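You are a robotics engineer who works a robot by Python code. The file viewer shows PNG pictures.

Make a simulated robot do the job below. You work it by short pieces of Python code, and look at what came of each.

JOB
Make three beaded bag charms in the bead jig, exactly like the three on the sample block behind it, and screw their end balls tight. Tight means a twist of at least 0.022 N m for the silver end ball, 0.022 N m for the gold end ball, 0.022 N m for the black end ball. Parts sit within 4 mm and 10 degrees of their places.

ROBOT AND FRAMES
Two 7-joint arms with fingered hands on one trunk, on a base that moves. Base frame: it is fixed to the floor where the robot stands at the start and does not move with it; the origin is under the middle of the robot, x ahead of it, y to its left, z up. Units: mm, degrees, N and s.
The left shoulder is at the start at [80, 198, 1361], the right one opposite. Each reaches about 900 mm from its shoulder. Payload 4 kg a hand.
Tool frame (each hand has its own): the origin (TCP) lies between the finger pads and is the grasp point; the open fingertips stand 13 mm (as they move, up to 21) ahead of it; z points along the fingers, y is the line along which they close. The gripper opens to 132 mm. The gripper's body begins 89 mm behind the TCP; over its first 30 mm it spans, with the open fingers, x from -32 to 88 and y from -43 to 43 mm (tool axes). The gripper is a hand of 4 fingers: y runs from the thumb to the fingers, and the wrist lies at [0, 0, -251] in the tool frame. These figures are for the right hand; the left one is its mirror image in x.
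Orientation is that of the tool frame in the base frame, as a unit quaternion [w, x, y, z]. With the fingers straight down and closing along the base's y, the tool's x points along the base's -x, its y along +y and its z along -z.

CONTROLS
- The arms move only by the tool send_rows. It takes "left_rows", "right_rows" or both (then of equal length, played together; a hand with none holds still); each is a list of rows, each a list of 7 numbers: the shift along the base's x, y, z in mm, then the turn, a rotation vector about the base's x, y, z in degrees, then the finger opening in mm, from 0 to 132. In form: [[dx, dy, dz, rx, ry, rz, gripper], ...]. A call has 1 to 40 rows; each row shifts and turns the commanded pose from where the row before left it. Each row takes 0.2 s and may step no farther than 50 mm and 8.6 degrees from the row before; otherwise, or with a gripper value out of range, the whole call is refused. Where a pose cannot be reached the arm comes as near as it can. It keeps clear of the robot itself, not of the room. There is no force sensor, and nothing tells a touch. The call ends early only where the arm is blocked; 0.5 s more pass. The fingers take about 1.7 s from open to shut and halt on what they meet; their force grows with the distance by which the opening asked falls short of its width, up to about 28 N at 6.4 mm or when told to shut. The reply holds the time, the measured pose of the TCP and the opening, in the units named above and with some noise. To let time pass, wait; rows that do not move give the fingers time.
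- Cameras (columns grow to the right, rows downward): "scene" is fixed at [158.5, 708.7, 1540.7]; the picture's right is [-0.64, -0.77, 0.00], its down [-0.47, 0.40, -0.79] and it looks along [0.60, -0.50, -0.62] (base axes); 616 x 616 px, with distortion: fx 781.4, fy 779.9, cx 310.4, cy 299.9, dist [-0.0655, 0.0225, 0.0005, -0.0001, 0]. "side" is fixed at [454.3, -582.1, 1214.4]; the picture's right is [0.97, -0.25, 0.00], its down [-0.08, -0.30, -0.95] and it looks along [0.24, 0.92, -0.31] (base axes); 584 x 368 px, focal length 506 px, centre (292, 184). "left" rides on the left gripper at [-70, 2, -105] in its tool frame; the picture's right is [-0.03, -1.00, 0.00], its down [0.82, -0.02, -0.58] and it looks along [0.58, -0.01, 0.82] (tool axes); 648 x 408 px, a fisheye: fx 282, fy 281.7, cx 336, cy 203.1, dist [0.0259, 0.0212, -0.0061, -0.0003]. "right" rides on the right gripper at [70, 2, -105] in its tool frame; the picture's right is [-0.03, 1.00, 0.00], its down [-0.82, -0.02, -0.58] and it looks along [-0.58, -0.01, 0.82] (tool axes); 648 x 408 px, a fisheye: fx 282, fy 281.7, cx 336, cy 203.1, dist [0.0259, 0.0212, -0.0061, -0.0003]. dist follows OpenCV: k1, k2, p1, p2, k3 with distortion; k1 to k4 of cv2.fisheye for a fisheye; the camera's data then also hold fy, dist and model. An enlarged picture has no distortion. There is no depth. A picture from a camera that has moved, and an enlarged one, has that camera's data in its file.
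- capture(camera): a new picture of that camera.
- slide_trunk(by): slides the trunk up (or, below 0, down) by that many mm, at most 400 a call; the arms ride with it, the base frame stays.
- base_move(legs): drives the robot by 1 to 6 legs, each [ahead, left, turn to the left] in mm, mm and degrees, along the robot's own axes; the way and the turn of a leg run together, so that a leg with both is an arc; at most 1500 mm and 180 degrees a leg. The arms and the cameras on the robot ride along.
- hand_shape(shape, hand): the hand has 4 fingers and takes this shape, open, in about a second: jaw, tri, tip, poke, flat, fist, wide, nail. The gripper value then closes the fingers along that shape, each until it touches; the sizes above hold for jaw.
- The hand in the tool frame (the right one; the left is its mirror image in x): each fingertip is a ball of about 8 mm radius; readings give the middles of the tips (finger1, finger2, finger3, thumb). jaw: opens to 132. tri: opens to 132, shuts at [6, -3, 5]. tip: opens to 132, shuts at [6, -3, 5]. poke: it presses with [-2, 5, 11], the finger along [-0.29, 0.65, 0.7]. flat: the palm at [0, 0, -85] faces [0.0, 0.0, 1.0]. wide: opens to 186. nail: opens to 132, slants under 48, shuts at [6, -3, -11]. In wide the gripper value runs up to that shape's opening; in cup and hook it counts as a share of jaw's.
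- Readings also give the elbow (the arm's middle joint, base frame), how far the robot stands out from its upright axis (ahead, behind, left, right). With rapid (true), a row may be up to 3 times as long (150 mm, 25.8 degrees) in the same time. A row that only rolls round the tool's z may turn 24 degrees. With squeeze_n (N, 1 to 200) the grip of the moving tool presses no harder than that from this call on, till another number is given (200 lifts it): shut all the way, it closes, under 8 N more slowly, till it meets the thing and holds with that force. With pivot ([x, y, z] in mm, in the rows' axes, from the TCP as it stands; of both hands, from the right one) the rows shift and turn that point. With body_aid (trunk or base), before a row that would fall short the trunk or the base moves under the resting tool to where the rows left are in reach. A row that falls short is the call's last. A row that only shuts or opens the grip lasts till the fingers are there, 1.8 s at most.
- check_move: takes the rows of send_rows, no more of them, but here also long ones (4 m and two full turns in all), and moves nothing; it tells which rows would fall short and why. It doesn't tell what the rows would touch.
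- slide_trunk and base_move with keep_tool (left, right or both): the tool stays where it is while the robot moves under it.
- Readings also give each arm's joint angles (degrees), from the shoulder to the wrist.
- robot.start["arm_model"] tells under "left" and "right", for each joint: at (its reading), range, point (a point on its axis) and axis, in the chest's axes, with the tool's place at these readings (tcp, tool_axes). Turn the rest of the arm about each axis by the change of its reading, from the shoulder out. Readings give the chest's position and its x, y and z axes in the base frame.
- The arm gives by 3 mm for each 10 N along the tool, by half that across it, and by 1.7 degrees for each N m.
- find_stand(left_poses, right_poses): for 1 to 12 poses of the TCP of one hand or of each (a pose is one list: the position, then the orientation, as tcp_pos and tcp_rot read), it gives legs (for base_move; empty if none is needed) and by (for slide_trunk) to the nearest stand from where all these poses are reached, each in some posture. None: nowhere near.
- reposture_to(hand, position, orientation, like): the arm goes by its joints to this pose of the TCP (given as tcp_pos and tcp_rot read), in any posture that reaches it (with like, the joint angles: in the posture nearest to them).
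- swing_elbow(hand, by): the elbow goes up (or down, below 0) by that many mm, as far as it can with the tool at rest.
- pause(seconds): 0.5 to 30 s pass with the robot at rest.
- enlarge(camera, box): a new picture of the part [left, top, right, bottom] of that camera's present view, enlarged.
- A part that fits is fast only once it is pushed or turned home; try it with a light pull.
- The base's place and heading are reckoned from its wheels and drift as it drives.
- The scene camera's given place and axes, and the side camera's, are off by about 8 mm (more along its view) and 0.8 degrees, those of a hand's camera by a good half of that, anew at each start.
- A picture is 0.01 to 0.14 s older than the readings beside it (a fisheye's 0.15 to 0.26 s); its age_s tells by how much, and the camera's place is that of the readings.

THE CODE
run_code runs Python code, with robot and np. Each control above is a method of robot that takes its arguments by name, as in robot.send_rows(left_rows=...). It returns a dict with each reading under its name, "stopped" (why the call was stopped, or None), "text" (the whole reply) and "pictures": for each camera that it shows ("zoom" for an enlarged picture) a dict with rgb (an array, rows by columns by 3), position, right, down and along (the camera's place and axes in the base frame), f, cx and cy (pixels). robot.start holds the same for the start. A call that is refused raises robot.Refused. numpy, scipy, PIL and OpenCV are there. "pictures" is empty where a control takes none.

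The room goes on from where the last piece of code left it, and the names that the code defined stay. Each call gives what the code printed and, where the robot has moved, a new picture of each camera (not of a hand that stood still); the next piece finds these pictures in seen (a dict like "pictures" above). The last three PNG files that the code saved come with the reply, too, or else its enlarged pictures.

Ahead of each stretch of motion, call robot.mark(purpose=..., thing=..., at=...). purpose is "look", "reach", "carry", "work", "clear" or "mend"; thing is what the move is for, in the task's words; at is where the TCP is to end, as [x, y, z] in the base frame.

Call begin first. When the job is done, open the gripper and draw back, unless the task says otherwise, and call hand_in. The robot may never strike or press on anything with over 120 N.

Request:
begin()

```text
The code runs in /workdir/runs/start0.
clock: 0.0
left_tcp_pos: [345.2, 177.2, 1010.4]
left_tcp_rot: [0.0, 0.0, 1.0, 0.0]
left_opening: 132.0
left_shape: jaw
left_fingertips: [[-18.8, 73.7, 5.2], [17.5, 73.3, 4.4], [17.5, -73.2, 4.7], [-18.3, -74.5, 4.9]]
left_joint angles: [-4.6, -59.3, 92.7, 83.8, 108.9, 160.6, -156.5]
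left_elbow: [56.5, 200.8, 1154.1]
right_tcp_pos: [312.7, -57.6, 1011.6]
right_tcp_rot: [0.0, 0.0, 1.0, 0.0]
right_opening: 131.9
right_shape: jaw
right_fingertips: [[18.0, 74.3, 5.0], [-17.6, 73.3, 5.1], [-18.2, -73.9, 5.9], [18.0, -74.8, 4.7]]
right_joint angles: [-31.1, -56.7, 91.3, 83.5, 105.8, 163.9, 46.9]
right_elbow: [67.2, -204.5, 1153.2]
trunk travel left (down, up): [-771.0, 69.0]
robot x, y, heading: [0.4, -2.7, 0.1]
stands out: [441.0, 275.0, 275.0, 349.0]
chest position: [1.0, 1.5, 1361.1]
chest axes: [[1.0, 0.0, -0.0007], [0.0, 1.0, -0.0001], [0.0007, 0.0001, 1.0]]
at 0 s; pictures: scene, right, left, side
```

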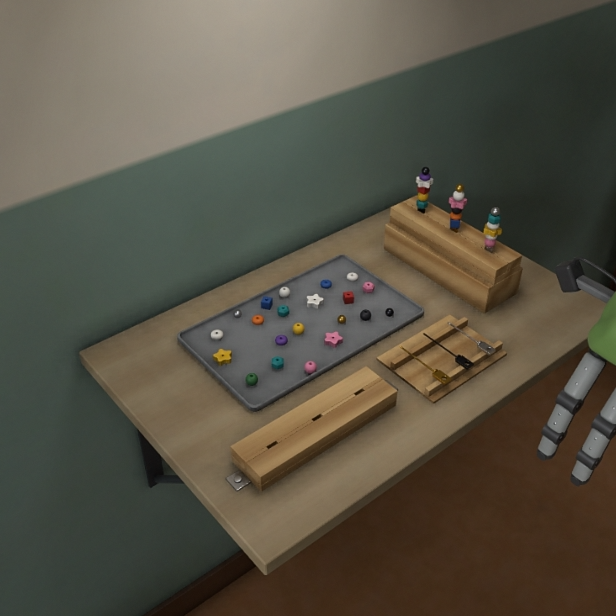

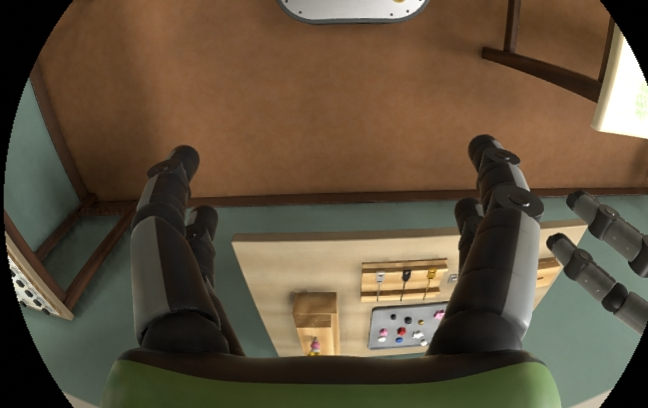

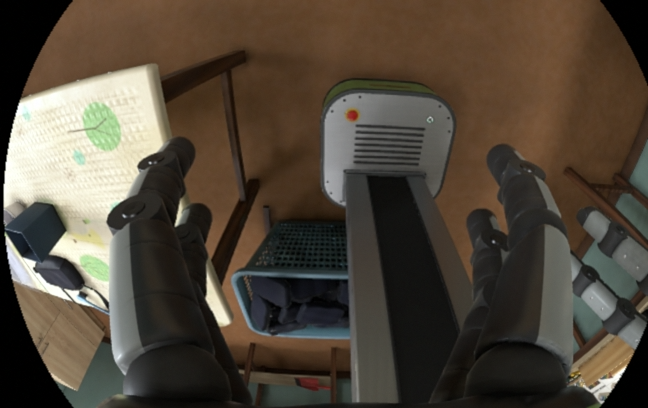

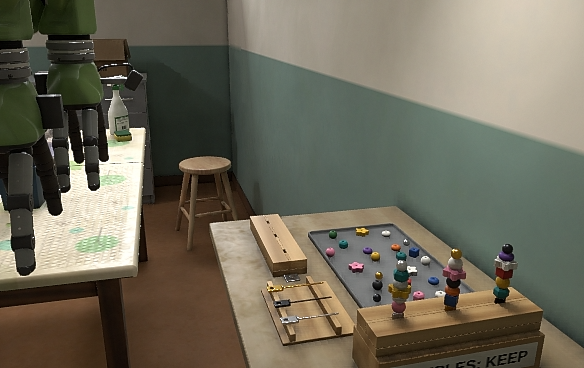

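```python
import os, json
from PIL import Image
print(robot.start.keys())
for k,v in robot.start['pictures'].items():
    print(k, {a:(b if a!='rgb' else b.shape) for a,b in v.items()})
print(robot.start['arm_model'])
def z(cam, box, name):
    r=robot.enlarge(camera=cam, box=box)
    p=r['pictures']['zoom']
    Image.fromarray(p['rgb']).save(name+'.png')
    print(name,{a:(b if a!='rgb' else b.shape) for a,b in p.items()})
    return p
Z={}
Z['s_samp']=z('scene',[400,155,520,275],'s_samp')
Z['d_samp']=z('side',[375,230,535,330],'d_samp')
Z['s_tray']=z('scene',[170,210,430,470],'s_tray')
```

```text
dict_keys(['stopped', 'text', 'clock', 'left_tcp_pos', 'left_tcp_rot', 'left_opening', 'left_shape', 'left_fingertips', 'left_joint angles', 'left_elbow', 'right_tcp_pos', 'right_tcp_rot', 'right_opening', 'right_shape', 'right_fingertips', 'right_joint angles', 'right_elbow', 'trunk travel left (down, up)', 'robot x, y, heading', 'stands out', 'chest position', 'chest axes', 'pictures', 'arm_model'])
scene {'position': array([ 158.5,  708.7, 1540.7]), 'right': array([-0.6419, -0.7668,  0.    ]), 'down': array([-0.4745,  0.3972, -0.7855]), 'along': array([ 0.6023, -0.5043, -0.6188]), 'f': 781.4, 'cx': 310.4, 'cy': 299.9, 'fy': 779.9, 'dist': array([-0.0655,  0.0225,  0.0005, -0.0001,  0.    ]), 'model': 'radial', 'age_s': 0.029, 'rgb': (616, 616, 3)}
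right {'position': array([ 243.5,  -56.8, 1116.1]), 'right': array([ 2.510e-02,  9.997e-01, -2.000e-04]), 'down': array([ 0.8173, -0.0204,  0.5758]), 'along': array([ 0.5756, -0.0146, -0.8176]), 'f': 282.0, 'cx': 336.0, 'cy': 203.1, 'fy': 281.7, 'dist': array([ 0.0259,  0.0212, -0.0061, -0.0003]), 'model': 'fisheye', 'age_s': 0.225, 'rgb': (408, 648, 3)}
left {'position': array([ 412.5,  178.4, 1115.6]), 'right': array([ 2.660e-02, -9.997e-01,  9.000e-04]), 'down': array([-0.8152, -0.0212,  0.5788]), 'along': array([-0.5786, -0.0162, -0.8155]), 'f': 282.0, 'cx': 336.0, 'cy': 203.1, 'fy': 281.7, 'dist': array([ 0.0259,  0.0212, -0.0061, -0.0003]), 'model': 'fisheye', 'age_s': 0.259, 'rgb': (408, 648, 3)}
side {'position': array([ 454.3, -582.1, 1214.4]), 'right': array([ 0.9688, -0.2479,  0.    ]), 'down': array([-0.0761, -0.2972, -0.9518]), 'along': array([ 0.2359,  0.9221, -0.3068]), 'f': 505.5, 'cx': 292.0, 'cy': 184.0, 'age_s': 0.03, 'rgb': (368, 584, 3)}
{'left': {'at': [-4.56, -59.29, 92.71, 83.79, 108.91, 160.57, -156.53], 'range': [[-107.0, 107.0], [-66.0, 124.0], [-26.0, 95.0], [2.0, 147.0], [-164.0, 164.0], [-164.0, 164.0], [-172.0, 172.0]], 'point': [[79.0, 197.3, 100.3], [79.1, 197.3, 0.2], [-64.8, 208.8, -85.6], [57.5, 199.1, -205.9], [160.5, 190.9, -193.2], [344.3, 176.2, -98.2], [344.4, 176.2, -168.2]], 'axis': [[-0.0007, -0.0001, 1.0], [-0.0795, -0.9968, -0.0002], [-0.0795, -0.9968, -0.0002], [-0.0795, -0.9968, -0.0002], [-0.8862, 0.0708, -0.4579], [-0.7948, 0.3449, 0.4993], [-0.0011, 0.0001, 1.0]], 'slides': [False, False, False, False, False, False, False], 'tcp': [344.6, 176.2, -349.6], 'tool_axes': [[-1.0, -0.0001, -0.001], [-0.0001, 1.0, -0.0001], [0.0011, -0.0001, -1.0]]}, 'right': {'at': [-31.1, -56.7, 91.26, 83.49, 105.82, 163.87, 46.92], 'range':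 [[-107.0, 107.0], [-66.0, 124.0], [-26.0, 95.0], [2.0, 147.0], [-164.0, 164.0], [-164.0, 164.0], [-172.0, 172.0]], 'point': [[79.0, -197.7, 100.2], [79.1, -197.7, 0.2], [-41.0, -270.2, -92.1], [66.0, -205.7, -209.9], [154.3, -152.4, -195.7], [311.1, -57.8, -98.1], [311.1, -57.8, -168.1]], 'axis': [[0.0007, 0.0001, -1.0], [0.5165, -0.8563, 0.0002], [0.5165, -0.8563, 0.0002], [0.5165, -0.8563, 0.0002], [0.7554, 0.4558, 0.4707], [0.5918, 0.6325, -0.4997], [0.0007, 0.0001, -1.0]], 'slides': [False, False, False, False, False, False, False], 'tcp': [311.2, -57.8, -349.4], 'tool_axes': [[-1.0, 0.0, -0.0007], [0.0, 1.0, 0.0001], [0.0007, 0.0001, -1.0]]}}
s_samp {'position': array([ 158.5,  708.7, 1540.7]), 'right': array([-0.6419, -0.7668,  0.    ]), 'down': array([-0.4745,  0.3972, -0.7855]), 'along': array([ 0.6023, -0.5043, -0.6188]), 'f': 3964.5, 'cx': -455.0, 'cy': 742.3, 'age_s': 0.029, 'rgb': (616, 616, 3)}
d_samp {'position': array([ 454.3, -582.1, 1214.4]), 'right': array([ 0.9688, -0.2479,  0.    ]), 'down': array([-0.0761, -0.2972, -0.9518]), 'along': array([ 0.2359,  0.9221, -0.3068]), 'f': 1845.2, 'cx': -302.9, 'cy': -166.4, 'age_s': 0.03, 'rgb': (368, 584, 3)}
s_tray {'position': array([ 158.5,  708.7, 1540.7]), 'right': array([-0.6419, -0.7668,  0.    ]), 'down': array([-0.4745,  0.3972, -0.7855]), 'along': array([ 0.6023, -0.5043, -0.6188]), 'f': 1840.1, 'cx': 332.5, 'cy': 212.7, 'age_s': 0.029, 'rgb': (616, 616, 3)}
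at 0 s; pictures: s_samp.png, d_samp.png, s_tray.png
```

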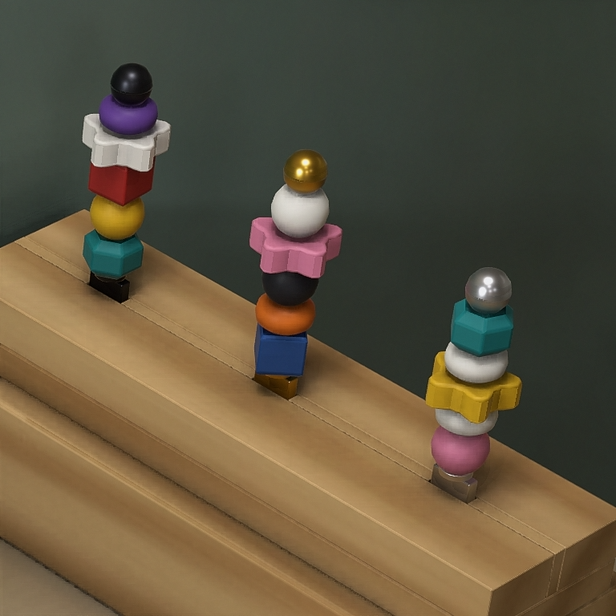

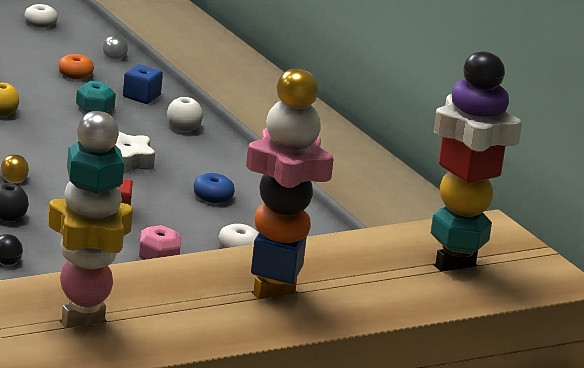

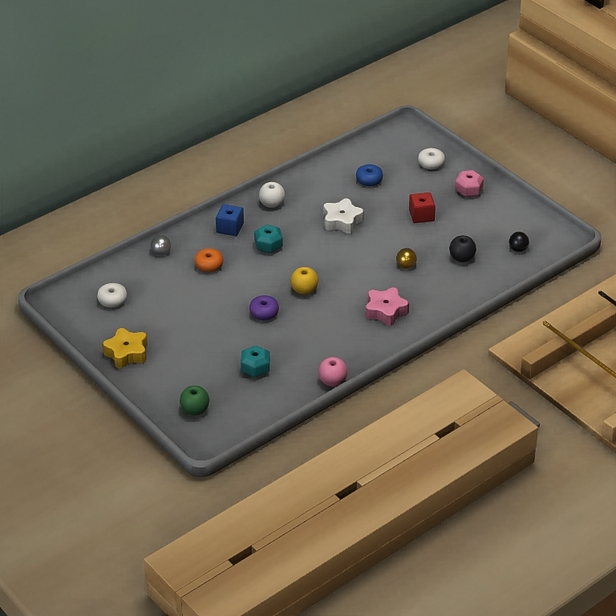

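```python
Z['s_rack']=z('scene',[375,290,515,430],'s_rack')
Z['d_rack']=z('side',[250,265,370,350],'d_rack')
Z['s_jig']=z('scene',[215,335,405,525],'s_jig')
```

```text
s_rack {'position': array([ 158.5,  708.7, 1540.7]), 'right': array([-0.6419, -0.7668,  0.    ]), 'down': array([-0.4745,  0.3972, -0.7855]), 'along': array([ 0.6023, -0.5043, -0.6188]), 'f': 3409.6, 'cx': -282.3, 'cy': 43.5, 'age_s': 0.029, 'rgb': (616, 616, 3)}
d_rack {'position': array([ 454.3, -582.1, 1214.4]), 'right': array([ 0.9688, -0.2479,  0.    ]), 'down': array([-0.0761, -0.2972, -0.9518]), 'along': array([ 0.2359,  0.9221, -0.3068]), 'f': 2188.7, 'cx': 214.1, 'cy': -350.7, 'age_s': 0.03, 'rgb': (368, 584, 3)}
s_jig {'position': array([ 158.5,  708.7, 1540.7]), 'right': array([-0.6419, -0.7668,  0.    ]), 'down': array([-0.4745,  0.3972, -0.7855]), 'along': array([ 0.6023, -0.5043, -0.6188]), 'f': 2511.4, 'cx': 309.3, 'cy': -113.3, 'age_s': 0.029, 'rgb': (616, 616, 3)}
at 0 s; pictures: s_rack.png, d_rack.png, s_jig.png
```

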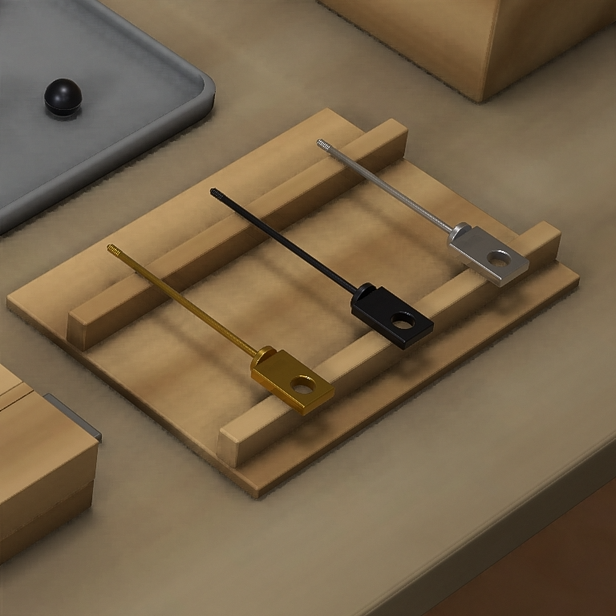

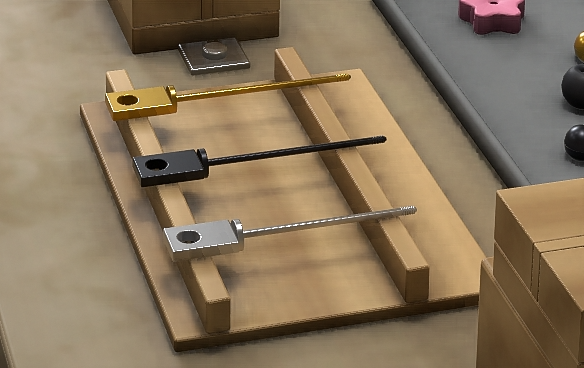

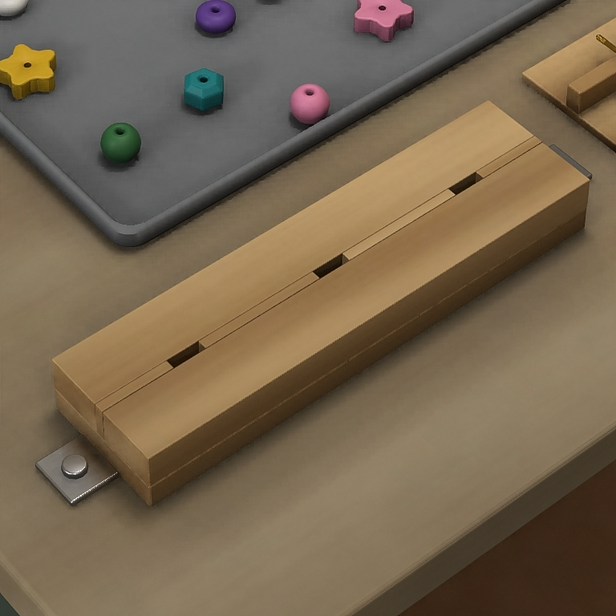

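```python
Z['d_jig']=z('side',[220,205,340,285],'d_jig')
Z['d_tray']=z('side',[300,215,470,320],'d_tray')
Z['r_all']=z('right',[270,240,470,370],'r_all')
```

```text
d_jig {'position': array([ 454.3, -582.1, 1214.4]), 'right': array([ 0.9688, -0.2479,  0.    ]), 'down': array([-0.0761, -0.2972, -0.9518]), 'along': array([ 0.2359,  0.9221, -0.3068]), 'f': 2325.5, 'cx': 347.2, 'cy': -96.6, 'age_s': 0.03, 'rgb': (368, 584, 3)}
d_tray {'position': array([ 454.3, -582.1, 1214.4]), 'right': array([ 0.9688, -0.2479,  0.    ]), 'down': array([-0.0761, -0.2972, -0.9518]), 'along': array([ 0.2359,  0.9221, -0.3068]), 'f': 1736.7, 'cx': -27.5, 'cy': -102.8, 'age_s': 0.03, 'rgb': (368, 584, 3)}
r_all {'position': array([ 243.5,  -56.8, 1116.1]), 'right': array([ 2.510e-02,  9.997e-01, -2.000e-04]), 'down': array([ 0.8173, -0.0204,  0.5758]), 'along': array([ 0.5756, -0.0146, -0.8176]), 'f': 767.8, 'cx': 205.0, 'cy': -2.9, 'age_s': 0.225, 'rgb': (648, 648, 3)}
at 0 s; pictures: d_jig.png, d_tray.png, r_all.png
```

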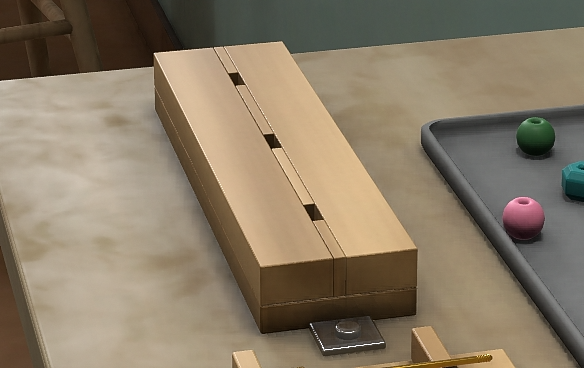

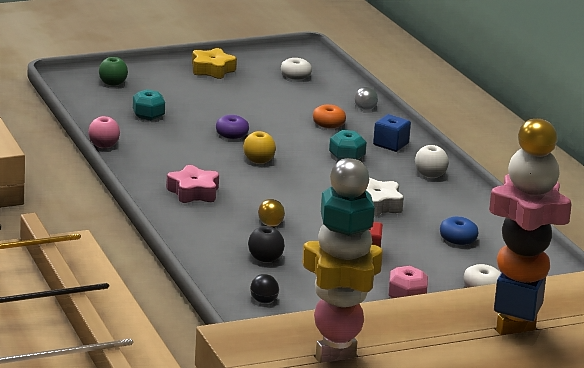

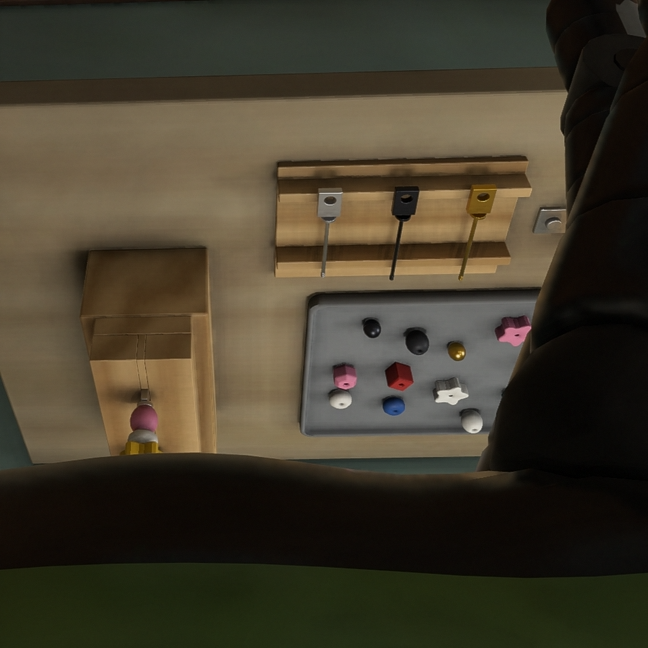

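```python
import cv2
from scipy.spatial.transform import Rotation as Rot
np.set_printoptions(precision=2, suppress=True, linewidth=160)
def ray(p,uv):
    u,v=uv
    m=p.get('model')
    if m=='fisheye':
        K=np.array([[p['f'],0,p['cx']],[0,p['fy'],p['cy']],[0,0,1.]])
        x,y=cv2.fisheye.undistortPoints(np.array([[[u,v]]],float),K,np.array(p['dist'],float))[0,0]
    elif m=='radial':
        K=np.array([[p['f'],0,p['cx']],[0,p['fy'],p['cy']],[0,0,1.]])
        x,y=cv2.undistortPoints(np.array([[[u,v]]],float),K,np.array(p['dist'],float))[0,0]
    else:
        x,y=(u-p['cx'])/p['f'],(v-p['cy'])/p['f']
    d=x*np.array(p['right'])+y*np.array(p['down'])+np.array(p['along'])
    return np.array(p['position'],float),d/np.linalg.norm(d)
def tri(*obs):
    A=np.zeros((3,3));b=np.zeros(3);R=[]
    for p,uv in obs:
        o,d=ray(p,uv);M=np.eye(3)-np.outer(d,d);A+=M;b+=M@o;R.append((o,d))
    X=np.linalg.solve(A,b)
    return X,[round(float(np.linalg.norm(np.cross(X-o,d))),1) for o,d in R]
def onz(p,uv,z0):
    o,d=ray(p,uv);return o+d*(z0-o[2])/d[2]
pairs={
'green':(('s_tray',(194,400)),('d_tray',(113,71))),
'ystar':(('s_tray',(126,343)),('d_tray',(214,56))),
'wdon1':(('s_tray',(111,291)),('d_tray',(296,63))),
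'silver':(('s_tray',(160,245)),('d_tray',(366,98))),
'orange':(('s_tray',(208,256)),('d_tray',(329,110))),
'bcube':(('s_tray',(230,212)),('d_tray',(392,120))),
'wball':(('s_tray',(272,194)),('d_tray',(431,161))),
'teal1':(('s_tray',(268,232)),('d_tray',(347,135))),
'teal2':(('s_tray',(255,354)),('d_tray',(149,95))),
'purple':(('s_tray',(263,302)),('d_tray',(232,120))),
'yball':(('s_tray',(304,280)),('d_tray',(259,147))),
'pball':(('s_tray',(333,371)),('d_tray',(104,131))),
'pstar':(('s_tray',(386,301)),('d_tray',(193,176))),
'gold':(('s_tray',(406,258)),('d_tray',(271,212))),
'kball':(('s_tray',(462,248)),('d_tray',(266,243))),
'black':(('s_tray',(519,241)),('d_tray',(264,288))),
'bdon':(('s_tray',(369,171)),('d_tray',(459,224))),
'phex':(('s_tray',(469,177)),('d_tray',(408,272))),
'slot1':(('s_jig',(184,355)),('d_jig',(236,78))),
'slot2':(('s_jig',(328,266)),('d_jig',(272,141))),
'slot3':(('s_jig',(464,184)),('d_jig',(314,212))),
'jigc1':(('s_jig',(149,459)),('d_jig',(154,53))),
'jigc2':(('s_jig',(52,360)),('d_jig',(282,42))),
'jigc3':(('s_jig',(489,100)),('d_jig',(417,249))),
'jigc4':(('s_jig',(588,181)),('d_jig',(260,267))),
'jigc4b':(('s_jig',(585,226)),('d_jig',(261,333))),
'gtip':(('s_rack',(110,247)),('d_rack',(350,76))),
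'ktip':(('s_rack',(212,191)),('d_rack',(385,139))),
'stip':(('s_rack',(319,143)),('d_rack',(415,210))),
'ghole':(('s_rack',(302,385)),('d_rack',(127,99))),
'khole':(('s_rack',(402,320)),('d_rack',(156,164))),
'shole':(('s_rack',(498,259)),('d_rack',(188,236))),
'sampK':(('s_samp',(131,84)),('d_samp',(484,70))),
'sampG':(('s_samp',(305,171)),('d_samp',(297,88))),
'sampS':(('s_samp',(488,289)),('d_samp',(97,131))),
}
for k,(a,b) in pairs.items():
    print(k,*tri((Z[a[0]],a[1]),(Z[b[0]],b[1])))
```

```text
green [768.84 291.9  817.89] [9.6, 9.6]
ystar [831.48 294.89 819.23] [9.0, 9.0]
wdon1 [874.91 275.49 818.74] [9.5, 9.5]
silver [894.65 225.86 815.99] [9.2, 9.2]
orange [864.91 211.03 818.47] [9.0, 9.0]
bcube [885.15 178.78 824.55] [8.6, 8.6]
wball [889.06 142.2  817.92] [8.9, 8.9]
teal1 [855.9  171.47 822.71] [8.8, 8.8]
teal2 [773.45 245.35 822.38] [9.2, 9.2]
purple [808.9  211.77 818.78] [9.5, 9.5]
yball [810.45 179.4  817.6 ] [9.1, 9.1]
pball [738.01 216.77 817.72] [9.1, 9.1]
pstar [763.92 154.46 818.53] [8.8, 8.8]
gold [789.39 115.94 814.95] [8.7, 8.7]
kball [772.91  84.54 817.01] [8.5, 8.5]
black [757.29  50.53 814.76] [8.4, 8.4]
bdon [868.8   78.17 817.67] [8.4, 8.4]
phex [819.29  36.13 821.87] [7.9, 7.9]
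slot1 [650.27 348.93 833.97] [10.1, 10.1]
slot2 [650.87 279.63 833.2 ] [9.9, 9.9]
slot3 [651.2  209.79 832.69] [9.2, 9.2]
jigc1 [620.61 387.13 833.82] [10.0, 10.0]
jigc2 [679.48 387.37 833.74] [10.0, 10.0]
jigc3 [680.41 169.44 832.73] [8.9, 8.9]
jigc4 [621.55 170.35 832.04] [9.1, 9.1]
jigc4b [621.59 169.09 805.78] [9.4, 9.4]
gtip [686.79  99.68 823.85] [8.2, 8.2]
ktip [685.3   55.   823.36] [8.2, 8.2]
stip [680.31  10.13 822.95] [7.9, 7.9]
ghole [604.23 100.35 825.43] [8.8, 8.8]
khole [604.4   55.31 825.14] [8.6, 8.6]
shole [604.36  10.55 824.84] [8.3, 8.3]
sampK [ 851.49 -103.38  955.4 ] [6.1, 6.1]
sampG [ 781.92 -102.93  956.75] [6.2, 6.2]
sampS [ 712.29 -102.75  949.97] [6.4, 6.4]
at 0 s; pictures: none, as the robot has not moved
```

```python
def z(cam, box, name):
    r=robot.enlarge(camera=cam, box=[float(b) for b in box])
    p=dict(r['pictures']['zoom']); p['cam']=cam
    p['rd']={k:v for k,v in r.items() if k not in('pictures','text')}
    Image.fromarray(p['rgb']).save(name+'.png')
    Z[name]=p
    return p
for k,p in Z.items(): p['cam']={'s':'scene','d':'side','r':'right'}[k[0]]
p=z('side',[255,275,352,336],'d_rack6'); print(p['rd'].keys(), p['rd'])
z('scene',[396,310,499,413],'s_rack6')
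z('right',[355,250,463,318],'r_rack6');
```

```text
dict_keys(['stopped', '6.02 times; it has an f, cx and cy of its own']) {'stopped': None, '6.02 times; it has an f, cx and cy of its own': ''}
at 0 s; pictures: d_rack6.png, s_rack6.png, r_rack6.png
```

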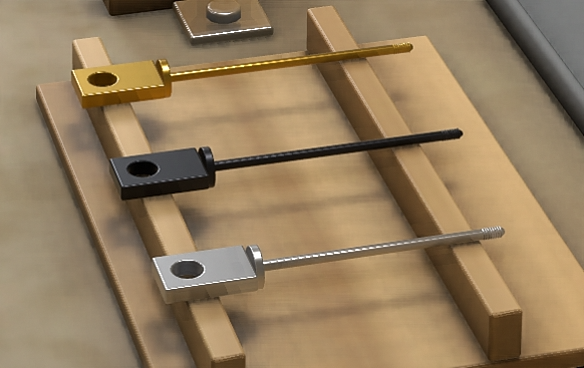

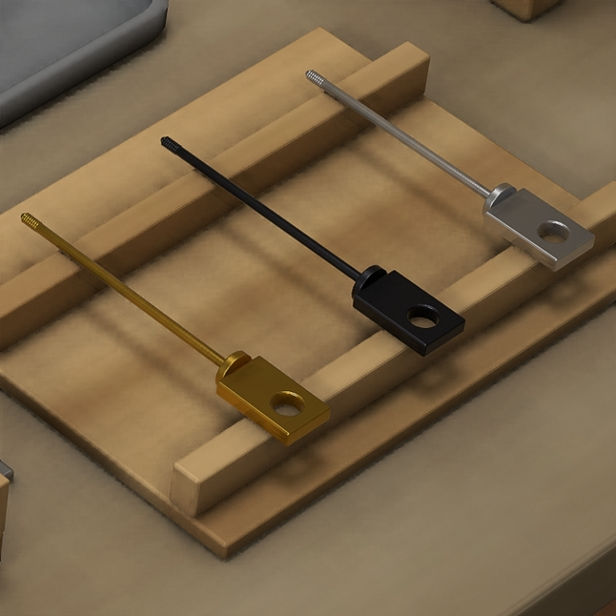

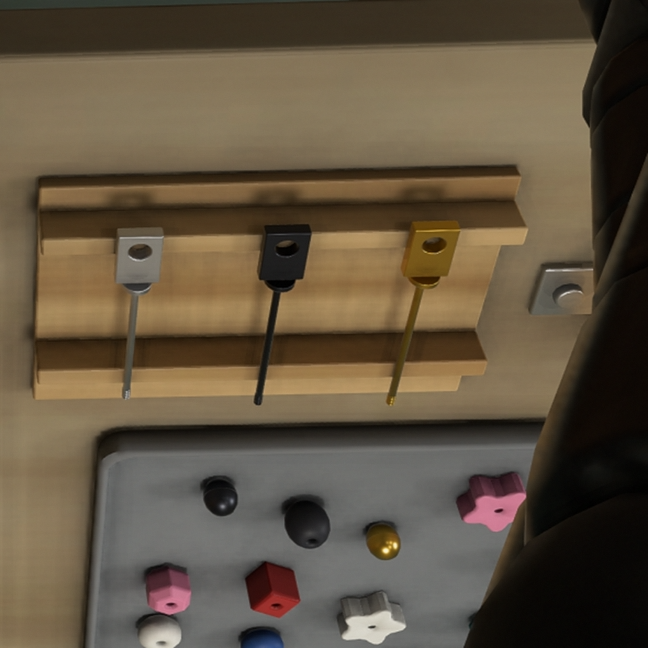

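```python
from scipy.optimize import least_squares
OBS=[]  # (point name, picture name, u, v)
def ob(name,**kw):
    for k,v in kw.items(): OBS.append((name,k,v[0],v[1]))
for k,(a,b) in pairs.items():
    if k in('gtip','ktip','stip','ghole','khole','shole'): continue
    OBS.append((k,a[0],*a[1]));OBS.append((k,b[0],*b[1]))
ob('ghole',d_rack6=(102,79),s_rack6=(287,403),r_rack6=(434,244))
ob('khole',d_rack6=(142,168),s_rack6=(422,316),r_rack6=(286,247))
ob('shole',d_rack6=(187,268),s_rack6=(553,232),r_rack6=(139,251))
ob('gtip',d_rack6=(412,46),s_rack6=(22,216),r_rack6=(391,404))
ob('ktip',d_rack6=(463,133),s_rack6=(162,140),r_rack6=(258,404))
ob('stip',d_rack6=(504,231),s_rack6=(307,73),r_rack6=(127,398))
ob('g_rp',d_rack6=(72,68),s_rack6=(289,437),r_rack6=(459,221))
ob('g_rm',d_rack6=(81,95),s_rack6=(329,407),r_rack6=(410,222))
ob('g_fp',d_rack6=(155,60),s_rack6=(217,384),r_rack6=(449,275))
ob('g_fm',d_rack6=(167,85),s_rack6=(258,356),r_rack6=(403,276))
ob('g_shaft0',d_rack6=(169,72),s_rack6=(226,364))
ob('nrail_a',d_rack6=(73,39),s_rack6=(198,484),r_rack6=(527,228))
ob('nrail_b',d_rack6=(100,37),s_rack6=(172,466),r_rack6=(523,244))
ob('frail_a',d_rack6=(490,316),s_rack6=(431,55))
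ob('frail_b',d_rack6=(522,312),s_rack6=(407,41))
ob('frail_a0',d_rack6=(489,361),s_rack6=(429,92))
ob('rackc',d_rack6=(37,86),s_rack6=(224,545),r_rack6=(520,176))
ob('black',r_rack6=(220,497)); ob('kball',r_rack6=(307,523)); ob('gold',r_rack6=(383,541)); ob('pstar',r_rack6=(499,510)); ob('phex',r_rack6=(171,604))
ob('wball',r_all=(471,420))
ob('red',r_rack6=(276,605),s_tray=(422,200))
ob('wstar',r_rack6=(372,626),s_tray=(343,211))
ob('wdon2',r_all=(341,401),s_tray=(431,155))
ob('bdon',r_all=(394,408))
def corr(p,c):
    # apply correction c (t in camera axes, rotvec in camera axes, deg)
    R=np.array([p['right'],p['down'],p['along']],float).T
    U,_,Vt=np.linalg.svd(R);R=U@Vt
    return np.array(p['position'])+R@c[:3], R@Rot.from_rotvec(np.radians(c[3:])).as_matrix()
def projc(p,c,X):
    o,R=corr(p,c);q=R.T@(X-o)
    return np.array([p['cx']+p['f']*q[0]/q[2],p['cy']+p['f']*q[1]/q[2]])
names=sorted(set(o[0] for o in OBS)); cams=['scene','side','right']
X0=np.array([tri(*[(Z[o[1]],o[2:]) for o in OBS if o[0]==n])[0] for n in names])
flat=[['jigc1','jigc2','jigc3','jigc4','slot1','slot2','slot3'],['green','pball','yball','wball','kball'],['silver','gold','black'],['ghole','khole','shole']]
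def res(x):
    C={c:x[6*i:6*i+6] for i,c in enumerate(cams)};X=dict(zip(names,x[18:].reshape(-1,3)))
    r=[]
    for n,k,u,v in OBS: r+=list((projc(Z[k],C[Z[k]['cam']],X[n])-(u,v))/1.0)
    for c in cams:
        s=1 if c!='right' else .55
        r+=list(C[c]/(s*np.array([5,5,9,.5,.5,.5])))
    for g in flat:
        zz=np.array([X[n][2] for n in g]);r+=list((zz-zz.mean())/.3)
    return np.array(r)
s=least_squares(res,np.r_[np.zeros(18),X0.ravel()],loss='soft_l1')
print(s.x[:18].reshape(3,6)); P0=dict(zip(names,s.x[18:].reshape(-1,3)))
for n in names: print(n,P0[n])
print(np.abs(s.fun).max(), np.sqrt((s.fun**2).mean()))
C0={c:s.x[6*i:6*i+6] for i,c in enumerate(cams)}
```

```text
[[ 7.27  2.89 -5.24 -0.4  -0.14 -0.55]
 [ 4.24  3.92  0.98  0.09  0.36 -0.11]
 [ 0.94  1.23 -2.72 -0.22 -0.21  0.48]]
bcube [889.05 175.96 816.14]
bdon [871.99  74.78 809.6 ]
black [759.58  46.93 807.49]
frail_a [668.77 -23.65 815.36]
frail_a0 [668.34 -24.36 803.87]
frail_b [676.41 -23.52 815.01]
g_fm [620.89  89.4  818.43]
g_fp [620.63 103.27 818.39]
g_rm [598.91  89.33 818.65]
g_rp [598.84 102.89 818.15]
g_shaft0 [623.53  96.73 818.08]
ghole [605.67  96.12 818.91]
gold [792.11 112.59 807.41]
green [772.09 289.47 809.44]
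gtip [689.09  96.4  816.96]
jigc1 [622.95 385.04 825.36]
jigc2 [682.32 385.44 825.22]
jigc3 [682.58 165.86 825.38]
jigc4 [623.24 166.71 825.21]
jigc4b [623.21 165.72 798.7 ]
kball [775.32  80.9  809.47]
khole [605.69  51.27 818.88]
ktip [687.68  51.25 816.76]
nrail_a [604.07 125.82 814.54]
nrail_b [611.56 126.16 814.15]
orange [868.73 208.37 809.9 ]
pball [740.8  213.72 809.56]
phex [821.97  32.23 814.67]
pstar [766.62 150.94 810.8 ]
purple [812.19 208.92 810.44]
rackc [594.44 125.67 802.3 ]
red [822.    73.18 815.78]
sampG [ 784.02 -107.89  950.93]
sampK [ 854.02 -108.    949.21]
sampS [ 714.07 -107.92  944.48]
shole [605.63   6.24 818.97]
silver [898.75 223.43 807.35]
slot1 [652.89 346.53 825.46]
slot2 [653.22 276.68 825.33]
slot3 [653.27 206.37 825.32]
stip [682.53   6.33 816.93]
teal1 [859.46 168.5  814.45]
teal2 [776.6  242.55 814.09]
wball [892.7  139.25 809.47]
wdon1 [879.15 273.37 809.73]
wdon2 [859.73  31.28 808.93]
wstar [849.18 116.04 811.01]
yball [813.6  176.35 809.48]
ystar [835.38 292.69 810.34]
7.4746376577511455 0.8703674997188556
at 0 s; pictures: none, as the robot has not moved
```

```python
AM=robot.start['arm_model']
def q2R(q): return Rot.from_quat([q[1],q[2],q[3],q[0]]).as_matrix()
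def R2q(R):
    q=Rot.from_matrix(R).as_quat(); return [float(q[3]),float(q[0]),float(q[1]),float(q[2])]
def fk(q,hand='left',pts=False):
    m=AM[hand];R=np.eye(3);t=np.zeros(3);PP=[]
    for i in range(7):
        a=np.array(m['axis'][i]);a/=np.linalg.norm(a);p=np.array(m['point'][i])
        PP.append(R@p+t)
        Ri=Rot.from_rotvec(a*np.radians(q[i]-m['at'][i])).as_matrix()
        t=R@(p-Ri@p)+t;R=R@Ri
    T=R@np.array(m['tcp'])+t;RR=R@np.array(m['tool_axes']).T
    return (T,RR,PP) if pts else (T,RR)
def ik(P,R,q0,chest,hand='left',w=0.02):
    lo,hi=np.array(AM[hand]['range']).T
    def f(q):
        T,RR=fk(q,hand)
        return np.r_[T+chest-P,np.degrees(Rot.from_matrix(RR@R.T).as_rotvec())*3,w*(q-q0)]
    s=least_squares(f,np.clip(q0,lo+.1,hi-.1),bounds=(lo,hi))
    return s.x,np.linalg.norm(s.fun[:6])
Rdown=np.diag([-1.,1,-1])
def Ry(a): return Rot.from_euler('y',a,degrees=True).as_matrix()
def Rz(a): return Rot.from_euler('z',a,degrees=True).as_matrix()
def Rx(a): return Rot.from_euler('x',a,degrees=True).as_matrix()
for bx,by,cz in[(300,0,1361),(300,0,1300),(260,0,1280)]:
    ch=np.array([bx,by,cz]);q=np.array(AM['left']['at'])
    print('stand',ch)
    for nm,P,R in[('above',(640,6,900),Ry(15)@Rdown),('pickS',(635,6,817),Ry(30)@Rdown),('mid',(640,150,920),Ry(0)@Rdown),('mid',(640,250,920),Ry(-30)@Rdown),('insS',(653,346,842),Ry(-60)@Rdown),('insK',(653,206,842),Ry(-60)@Rdown),
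        ('b0',(700,206,900),Rdown),('b90',(899,223,809),Rz(90)@Rdown),('b180',(860,31,809),Rz(180)@Rdown),('p180',(653,346,910),Rz(180)@Rdown),('p180',(653,206,960),Rz(180)@Rdown)]:
        q,e=ik(np.array(P),R,q,ch);print(nm,q,round(e,1))
poses=[list(P)+R2q(R) for P,R in[((635,6,817),Ry(30)@Rdown),((653,346,842),Ry(-60)@Rdown),((653,206,842),Ry(-60)@Rdown),((899,223,809),Rz(90)@Rdown),((860,31,809),Rz(180)@Rdown),((835,293,809),Rz(90)@Rdown),((653,346,950),Rz(90)@Rdown)]]
print(robot.find_stand(left_poses=poses)['text'])
```

```text
stand [ 300    0 1361]
above [ -30.43  -20.98   60.22   66.01  114.45  163.81 -130.51] 0.0
pickS [ -26.65   -1.59   37.28   52.93  128.78  154.43 -125.88] 0.0
mid [ -10.3   -40.86   56.8    97.55  118.18  150.02 -141.53] 0.0
mid [  21.27  -54.55   35.01  124.53  163.37   91.91 -138.42] 0.0
insS [ 22.08 -66.    47.54  83.88 164.     5.73 -88.  ] 67.9
insK [  0.18 -66.    36.34  94.54 164.     5.73 -77.01] 4.8
b0 [   1.54  -50.54   95.     50.65  140.81  116.94 -130.72] 0.0
b90 [  2.82  22.75  33.09  25.47 150.25  97.63 -32.58] 0.0
b180 [-19.09  20.29  27.52  38.14 147.43 103.92  76.49] 0.0
p180 [ 28.49 -42.87  75.92  71.95 131.1  132.82  12.63] 0.0
p180 [  1.81 -53.72  82.53  82.86 121.61 145.79  29.8 ] 0.0
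stand [ 300    0 1300]
above [ -30.43  -31.2    88.74   47.76  114.27  164.   -130.69] 0.0
pickS [ -26.65  -12.28   66.11   37.    122.91  161.26 -131.4 ] 0.0
mid [ -10.3   -55.16   83.57   86.83  114.29  154.58 -145.42] 0.0
mid [  21.26  -64.84   52.93  123.85  159.27  100.95 -141.  ] 0.0
insS [  20.12  -39.01   -9.02  134.37  164.     33.13 -102.27] 69.4
insK [ -1.93 -37.61 -26.   142.71 164.    22.45 -84.95] 5.9
b0 [   1.54  -43.83   85.6    68.76  123.54  143.32 -148.  ] 0.1
b90 [  2.82  19.8   33.71  41.13 141.18 116.26 -41.64] 0.0
b180 [-19.09  19.95  25.14  53.66 137.65 122.52  66.72] 0.0
p180 [ 28.49 -45.91  86.28  71.92 120.47 147.18   1.99] 0.0
p180 [  1.81 -58.    95.    81.15 105.71 164.    13.89] 0.4
stand [ 260    0 1280]
above [ -27.61  -21.37   90.91   35.38  113.54  164.   -133.8 ] 0.0
pickS [ -24.43   -2.93   66.06   27.2   121.56  161.46 -134.16] 0.0
mid [  -8.95  -48.61   91.31   73.22  112.53  156.57 -148.53] 0.0
mid [  16.72  -59.7    61.28  115.92  153.92  107.58 -139.12] 0.0
insS [  19.75  -29.95  -11.54  138.28  164.     47.83 -110.41] 63.2
insK [ -1.83 -37.33 -12.89 138.73 164.    33.39 -91.06] 6.7
b0 [   1.37  -34.1    88.7    56.81  122.09  145.19 -149.28] 0.1
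b90 [  2.62  32.76  26.99  32.22 143.25 112.37 -39.37] 0.0
b180 [-17.71  30.78  20.48  45.7  139.26 119.75  66.95] 0.0
p180 [ 25.34 -38.41  91.66  59.38 119.85 147.96   4.52] 0.0
p180 [  1.58 -48.28  95.    74.22 105.71 164.    14.12] 10.3
legs: [[450.0, -75.0, 0.0]]
by: 0.0
at 0 s; pictures: scene, side
```

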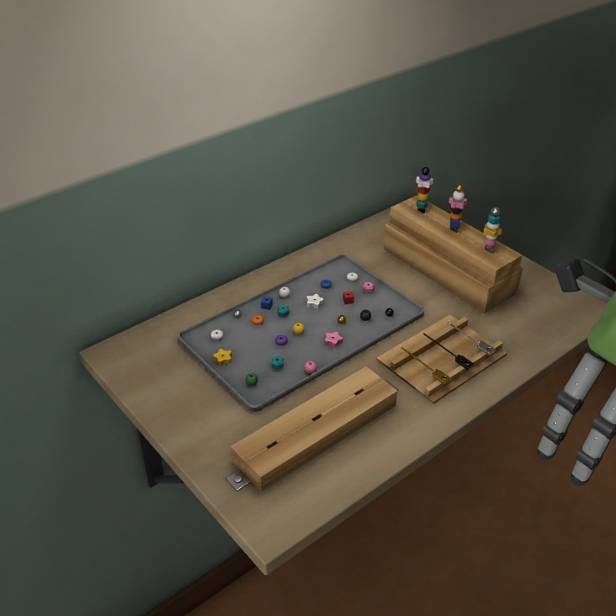

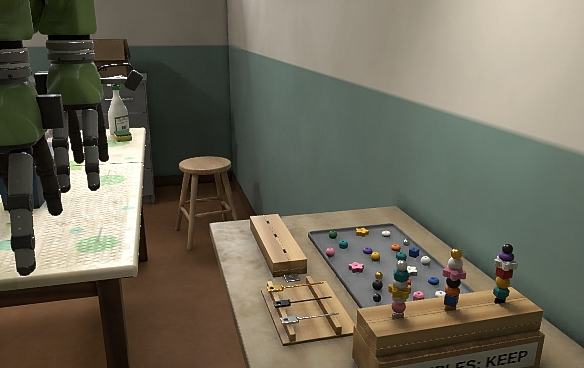

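```python
m=AM['left'];PT=np.array(m['point']);AX=np.array(m['axis']);AX/=np.linalg.norm(AX,axis=1)[:,None];AT=np.array(m['at']);LO,HI=np.array(m['range']).T
SH=PT[1];W0=PT[5];yaw0=np.degrees(np.arctan2(W0[1]-SH[1],W0[0]-SH[0]))
e0=np.array([np.cos(np.radians(yaw0)),np.sin(np.radians(yaw0)),0])
pl=lambda p:np.array([(p-SH)@e0,p[2]-SH[2]])
v1=pl(PT[2]);v2=pl(PT[3])-v1;v3=pl(W0)-pl(PT[3])
L=[np.linalg.norm(v) for v in(v1,v2,v3)];A0=[np.degrees(np.arctan2(v[1],v[0])) for v in(v1,v2,v3)]
R0=np.array(m['tool_axes']).T
wrap=lambda a:(a+180)%360-180
def rv(a,ang): return Rot.from_rotvec(a*np.radians(ang)).as_matrix()
def sang(a,u,v):
    u=u-a*(a@u);v=v-a*(a@v);return np.degrees(np.arctan2(a@np.cross(u,v),u@v))
def aik(P,R,chest,hd=0,br=1,phis=np.arange(-95,50,2.5)):
    H=Rz(hd).T;P=H@(np.array(P,float)-chest);R=H@R
    W=P-251.4*R[:,2];yaw=np.degrees(np.arctan2(W[1]-SH[1],W[0]-SH[0]))
    w=np.array([np.hypot(*(W-SH)[:2]),W[2]-SH[2]]);out=[]
    for ph in phis:
        e=w-L[2]*np.array([np.cos(np.radians(ph)),np.sin(np.radians(ph))]);d=np.linalg.norm(e)
        c=(d*d-L[0]**2-L[1]**2)/(2*L[0]*L[1])
        if abs(c)>1: continue
        b=np.arccos(c);a1=np.degrees(np.arctan2(e[1],e[0])-np.arctan2(L[1]*np.sin(b),L[0]+L[1]*np.cos(b)));a2=a1+np.degrees(b)
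        d1=wrap(a1-A0[0]);d2=wrap(a2-A0[1]-d1);d3=wrap(ph-A0[2]-d1-d2)
        Ra=Rz(yaw-yaw0)@rv(AX[1],d1+d2+d3);M=Ra.T@R@R0.T
        t=M@AX[6];cb=t@AX[4]
        c6=(cb-.25)/.75
        if abs(c6)>1: continue
        j6=br*np.degrees(np.arccos(c6))
        R6=rv(AX[5],j6-AT[5]);d5=sang(AX[4],R6@AX[6],t)
        M7=(rv(AX[4],d5)@R6).T@M;d7=sang(AX[6],np.array([1.,0,0]),M7@np.array([1.,0,0]))
        q=np.array([AT[0]+yaw-yaw0,AT[1]+d1,AT[2]+d2,AT[3]+d3,wrap(AT[4]+d5),j6,wrap(AT[6]+d7)])
        mg=np.minimum(q-LO,HI-q); mg[5]=min(mg[5]*1.5,abs(j6)*.6)
        out.append((mg.min(),ph,q))
    return max(out,key=lambda o:o[0]) if out else (-99,0,np.zeros(7))
o=aik((635,6,817),Ry(30)@Rdown,np.array([300,0,1361]));print(o,fk(o[2])[0]+[300,0,1361])
import itertools,time
t0=time.time();best=[]
for bx,by,cz,al in itertools.product([150,220,290,360],[0,100,200],[1300,1365,1430],[25,35,45]):
    ch=np.array([bx,by,cz])
    ms=[aik(P,R,ch,phis=np.arange(-90,30,6.))[0] for P,R in[((635,6,817),Ry(al)@Rdown),((635,96,860),Ry(al)@Rdown),((653,346,865),Ry(al-90)@Rdown),((653,346,842),Ry(al-90)@Rdown),((653,206,842),Ry(al-90)@Rdown)]]
    mb=[aik(P,Rz(150)@Rdown,ch,phis=np.arange(-90,30,6.))[0] for P in[(899,223,809),(860,31,809),(653,346,950),(653,206,950)]]
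    best.append((min(ms),min(mb),bx,by,cz,al,np.round(ms),np.round(mb)))
best.sort(key=lambda b:-b[0])
for b in best[:12]:print(b)
best.sort(key=lambda b:-min(b[:2]))
print()
for b in best[:12]:print(b)
print(time.time()-t0)
```

```text
(np.float64(27.170691915995235), np.float64(-12.5), array([ -26.64,   -6.02,   51.11,   39.09,  136.83,  144.1 , -118.54])) [635.13   6.12 816.89]
(np.float64(10.609837481568768), -99, 220, 100, 1300, 25, array([27., 15., 11., 19., 21.]), array([-99., -99.,   1.,   2.]))
(np.float64(9.707815758205811), -99, 150, 100, 1300, 25, array([16., 20., 10., 10., 25.]), array([-99., -99.,  15.,  16.]))
(np.float64(9.572247667305525), -99, 220, 0, 1430, 25, array([14., 32., 21., 24., 10.]), array([-99., -99.,  37.,  37.]))
(np.float64(8.89217795235561), -99, 220, 200, 1300, 25, array([ 9., 19., 11., 20., 38.]), array([-99., -99.,   1.,   9.]))
(np.float64(8.86300875933979), np.float64(3.776946301784392), 290, 0, 1430, 25, array([17., 31., 27., 27.,  9.]), array([ 4.,  6., 37., 32.]))
(np.float64(7.003287812579259), -99, 290, 200, 1300, 35, array([ 8.,  7., 15.,  9., 34.]), array([ 20., -99.,  -3.,  -1.]))
(np.float64(6.193788948129281), -99, 290, 100, 1430, 25, array([ 6., 25., 19., 15., 29.]), array([-99., -99.,  33.,  35.]))
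(np.float64(6.129570360406547), -99, 290, 200, 1365, 25, array([ 6., 23., 23., 13., 33.]), array([ 12., -99.,  16.,  16.]))
(np.float64(5.925718102534422), -99, 220, 0, 1365, 25, array([26., 20.,  7., 14.,  6.]), array([-99., -99.,  18.,  16.]))
(np.float64(5.887899225187198), np.float64(-3.3357440777322296), 290, 100, 1300, 35, array([22.,  6.,  6.,  9., 17.]), array([25., 20., -3., -3.]))
(np.float64(5.623526298911003), np.float64(12.27644189964957), 290, 100, 1365, 35, array([15., 11., 12.,  6., 22.]), array([16., 12., 16., 16.]))
(np.float64(5.443504753571426), np.float64(3.776946301784392), 290, 0, 1430, 35, array([18., 24., 12., 15.,  5.]), array([ 4.,  6., 37., 32.]))

(np.float64(5.623526298911003), np.float64(12.27644189964957), 290, 100, 1365, 35, array([15., 11., 12.,  6., 22.]), array([16., 12., 16., 16.]))
(np.float64(4.9542248412637875), np.float64(12.277110940626926), 360, 0, 1430, 35, array([21., 26., 13., 16.,  5.]), array([12., 12., 28., 23.]))
(np.float64(8.86300875933979), np.float64(3.776946301784392), 290, 0, 1430, 25, array([17., 31., 27., 27.,  9.]), array([ 4.,  6., 37., 32.]))
(np.float64(5.443504753571426), np.float64(3.776946301784392), 290, 0, 1430, 35, array([18., 24., 12., 15.,  5.]), array([ 4.,  6., 37., 32.]))
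(np.float64(2.8354616225956235), np.float64(9.162030601119795), 360, 100, 1430, 35, array([ 5., 20.,  3., 15., 22.]), array([12.,  9., 24., 25.]))
(np.float64(1.9147833000939443), np.float64(12.27644189964957), 290, 100, 1365, 25, array([24., 25.,  2.,  9., 17.]), array([16., 12., 16., 16.]))
(np.float64(1.780826616659823), np.float64(12.124112303617345), 360, 200, 1365, 25, array([ 8., 20.,  2.,  2., 13.]), array([20., 12., 12., 16.]))
(np.float64(1.0313375210262166), np.float64(9.162030601119795), 360, 100, 1430, 25, array([ 8., 27.,  1.,  1.,  8.]), array([12.,  9., 24., 25.]))
(np.float64(0.8852358126985962), np.float64(12.047415343332396), 360, 100, 1365, 25, array([19., 23.,  1.,  1.,  8.]), array([20., 20., 12., 14.]))
(np.float64(0.23403326799987667), np.float64(15.778601276666507), 290, 0, 1365, 25, array([24., 16., 16., 21.,  0.]), array([16., 16., 16., 16.]))
(np.float64(-0.10306046838655902), np.float64(12.277110940626926), 360, 0, 1430, 45, array([16., 12.,  9.,  9., -0.]), array([12., 12., 28., 23.]))
(np.float64(-1.2007691533954983), np.float64(12.047415343332396), 360, 100, 1365, 35, array([18., 17.,  5., -1.,  8.]), array([20., 20., 12., 14.]))
2.2585229873657227
at 0 s; pictures: none, as the robot has not moved
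```

```python
best=[]
for bx,by,cz,al in itertools.product([280,300,320],[25,50,75,100],[1361,1390,1420],[25,30,35]):
    ch=np.array([bx,by,cz]);ph=np.arange(-90,30,3.)
    ms=[aik(P,R,ch,phis=ph)[0] for P,R in[((635,6,817),Ry(al)@Rdown),((635,96,850),Ry(al)@Rdown),((653,346,865),Ry(al-90)@Rdown),((653,346,842),Ry(al-90)@Rdown),((653,206,842),Ry(al-90)@Rdown)]]
    mb=[aik(P,Rz(150)@Rdown,ch,phis=ph)[0] for P in[(899,223,809),(860,31,809),(653,346,950),(653,206,950)]]
    best.append((round(min(ms+mb),1),bx,by,cz,al,np.round(ms),np.round(mb)))
best.sort(key=lambda b:-b[0])
for b in best[:14]:print(*b)
_,bx,by,cz,al,_,_=best[0];ch=np.array([bx,by,cz])
for P,R in[((635,6,817),Ry(al)@Rdown),((640,100,900),Ry(al-30)@Rdown),((650,230,900),Ry(al-60)@Rdown),((653,346,865),Ry(al-90)@Rdown),((653,346,842),Ry(al-90)@Rdown),((653,276,842),Ry(al-90)@Rdown),((653,206,842),Ry(al-90)@Rdown),((653,206,865),Ry(al-90)@Rdown)]:
    print(P,*aik(P,R,ch))
```

```text
16.5 320 50 1361 25 [26. 21. 23. 22. 21.] [20. 20. 16. 16.]
15.0 320 25 1390 30 [24. 26. 20. 22. 15.] [16. 16. 25. 20.]
14.5 320 50 1361 30 [25. 20. 15. 17. 16.] [20. 20. 16. 16.]
14.0 320 75 1390 30 [19. 28. 14. 15. 16.] [16. 14. 21. 21.]
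13.9 300 50 1361 25 [27. 23. 15. 18. 14.] [18. 18. 17. 16.]
13.9 320 50 1390 25 [26. 30. 19. 24. 14.] [16. 16. 23. 20.]
13.6 320 75 1390 25 [24. 27. 14. 18. 19.] [16. 14. 21. 21.]
13.1 300 75 1361 25 [25. 25. 13. 16. 21.] [18. 16. 17. 17.]
13.0 320 25 1361 25 [28. 19. 24. 22. 13.] [20. 20. 17. 16.]
12.8 320 100 1361 25 [25. 26. 13. 16. 17.] [20. 16. 16. 16.]
12.4 300 25 1361 25 [27. 21. 17. 21. 12.] [18. 18. 17. 16.]
12.4 300 25 1390 25 [27. 29. 22. 24. 12.] [14. 14. 27. 23.]
12.3 300 50 1390 25 [23. 31. 18. 22. 23.] [14. 12. 26. 24.]
12.3 320 25 1420 25 [20. 29. 25. 29. 17.] [12. 12. 28. 27.]
(635, 6, 817) 26.867655843290564 -5.0 [ -35.2    -2.92   35.6    59.    136.59  146.09 -110.25]
(640, 100, 900) 32.664644443015874 17.5 [ -33.94  -32.14   40.52  105.81  121.41  142.22 -112.8 ]
(650, 230, 900) 10.156107621371227 0.0 [  -9.22  -55.84   23.2   129.33  153.65   73.23 -100.02]
(653, 346, 865) 16.625670011028227 -22.5 [  75.2   -49.37   18.8   104.76 -135.39   83.29  147.31]
(653, 346, 842) 22.971719065574824 -25.0 [  75.2   -43.03    9.81  104.91 -134.11   82.16  145.25]
(653, 276, 842) 11.671865542740782 -32.5 [  47.76  -54.33   12.94  105.57 -112.89   49.97  155.17]
(653, 206, 842) 20.668032127116497 -30.0 [-57.77 -45.33  -1.51 113.53  87.94  61.22  -5.48]
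(653, 206, 865) 13.299300766918854 -27.5 [-57.77 -52.7    8.93 112.96  89.53  62.02  -8.76]
at 0 s; pictures: none, as the robot has not moved
```

```python
def aikc(P,R,ch,phis=np.arange(-70,36,4.)):
    P=np.array(P,float)-ch
    W=P-251.4*R[:,2];yaw=np.degrees(np.arctan2(W[1]-SH[1],W[0]-SH[0]))
    out=[]
    for ph in phis:
        o=aik(P+ch,R,ch,phis=[ph])
        if o[0]>-90 and o[2][4]>0: out.append(o)
    r=np.hypot(*(W-SH)[:2])
    o=max(out,key=lambda o:o[0]) if out else (-99,0,np.zeros(7))
    return (min(o[0],(r-60)/3),o[1],o[2])
best=[];t0=time.time()
for bx,by,cz,al,be in itertools.product([180,230,280,320],[0,60,120,180],[1280,1361],[20,30,40],[0,15,30]):
    ch=np.array([bx,by,cz])
    Ri=Rz(be)@Ry(al-90)@Rdown;Rp=Ry(90)@Ri
    ms=[aikc(P,R,ch)[0] for P,R in[((635,6,817),Rp),((635,96,850),Rp),((653,346,865),Ri),((653,346,842),Ri),((653,206,842),Ri)]]
    best.append((round(min(ms),1),bx,by,cz,al,be,np.round(ms)))
best.sort(key=lambda b:-b[0])
for b in best[:20]:print(*b)
print()
for b in [b for b in best if b[1]>=280][:8]:print(*b)
print()
for b in [b for b in best if b[5]==0][:8]:print(*b)
print(time.time()-t0)
```

```text
20.1 230 120 1361 20 15 [24. 28. 20. 20. 37.]
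14.0 230 180 1280 20 0 [24. 20. 16. 14. 30.]
13.9 180 180 1280 20 0 [17. 24. 16. 14. 36.]
13.7 320 120 1361 20 30 [27. 14. 14. 14. 29.]
13.4 180 120 1280 20 15 [23. 13. 23. 21. 38.]
13.4 230 180 1280 20 15 [18. 13. 24. 29. 40.]
12.3 280 180 1361 20 15 [12. 29. 16. 17. 33.]
12.0 230 120 1280 20 15 [19. 12. 19. 19. 34.]
12.0 230 180 1280 30 0 [15. 12. 15. 16. 28.]
12.0 320 180 1361 20 15 [22. 28. 12. 12. 23.]
11.9 280 180 1280 20 15 [21. 12. 18. 18. 33.]
11.6 230 0 1361 20 30 [24. 17. 12. 12. 31.]
11.3 280 60 1361 20 30 [21. 14. 11. 11. 37.]
10.6 320 180 1280 20 15 [18. 12. 11. 11. 23.]
9.4 280 120 1361 30 15 [18. 14.  9.  9. 26.]
9.3 280 60 1361 30 30 [12.  9. 16. 16. 30.]
8.8 230 180 1361 20 0 [ 9. 29. 11. 11. 37.]
8.2 280 0 1361 30 30 [14.  8. 13. 12. 28.]
7.3 280 0 1361 20 30 [22. 15.  7.  9. 26.]
7.1 180 60 1361 20 15 [22. 29.  7.  7. 33.]

13.7 320 120 1361 20 30 [27. 14. 14. 14. 29.]
12.3 280 180 1361 20 15 [12. 29. 16. 17. 33.]
12.0 320 180 1361 20 15 [22. 28. 12. 12. 23.]
11.9 280 180 1280 20 15 [21. 12. 18. 18. 33.]
11.3 280 60 1361 20 30 [21. 14. 11. 11. 37.]
10.6 320 180 1280 20 15 [18. 12. 11. 11. 23.]
9.4 280 120 1361 30 15 [18. 14.  9.  9. 26.]
9.3 280 60 1361 30 30 [12.  9. 16. 16. 30.]

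14.0 230 180 1280 20 0 [24. 20. 16. 14. 30.]
13.9 180 180 1280 20 0 [17. 24. 16. 14. 36.]
12.0 230 180 1280 30 0 [15. 12. 15. 16. 28.]
8.8 230 180 1361 20 0 [ 9. 29. 11. 11. 37.]
4.9 280 180 1361 30 0 [ 5. 23.  7.  7. 26.]
4.6 280 180 1280 30 0 [22. 15.  5.  5. 27.]
3.8 280 180 1280 40 0 [18.  4. 11. 14. 29.]
1.9 280 180 1280 20 0 [26. 19.  2.  2. 25.]
7.007239818572998
at 0 s; pictures: none, as the robot has not moved
```

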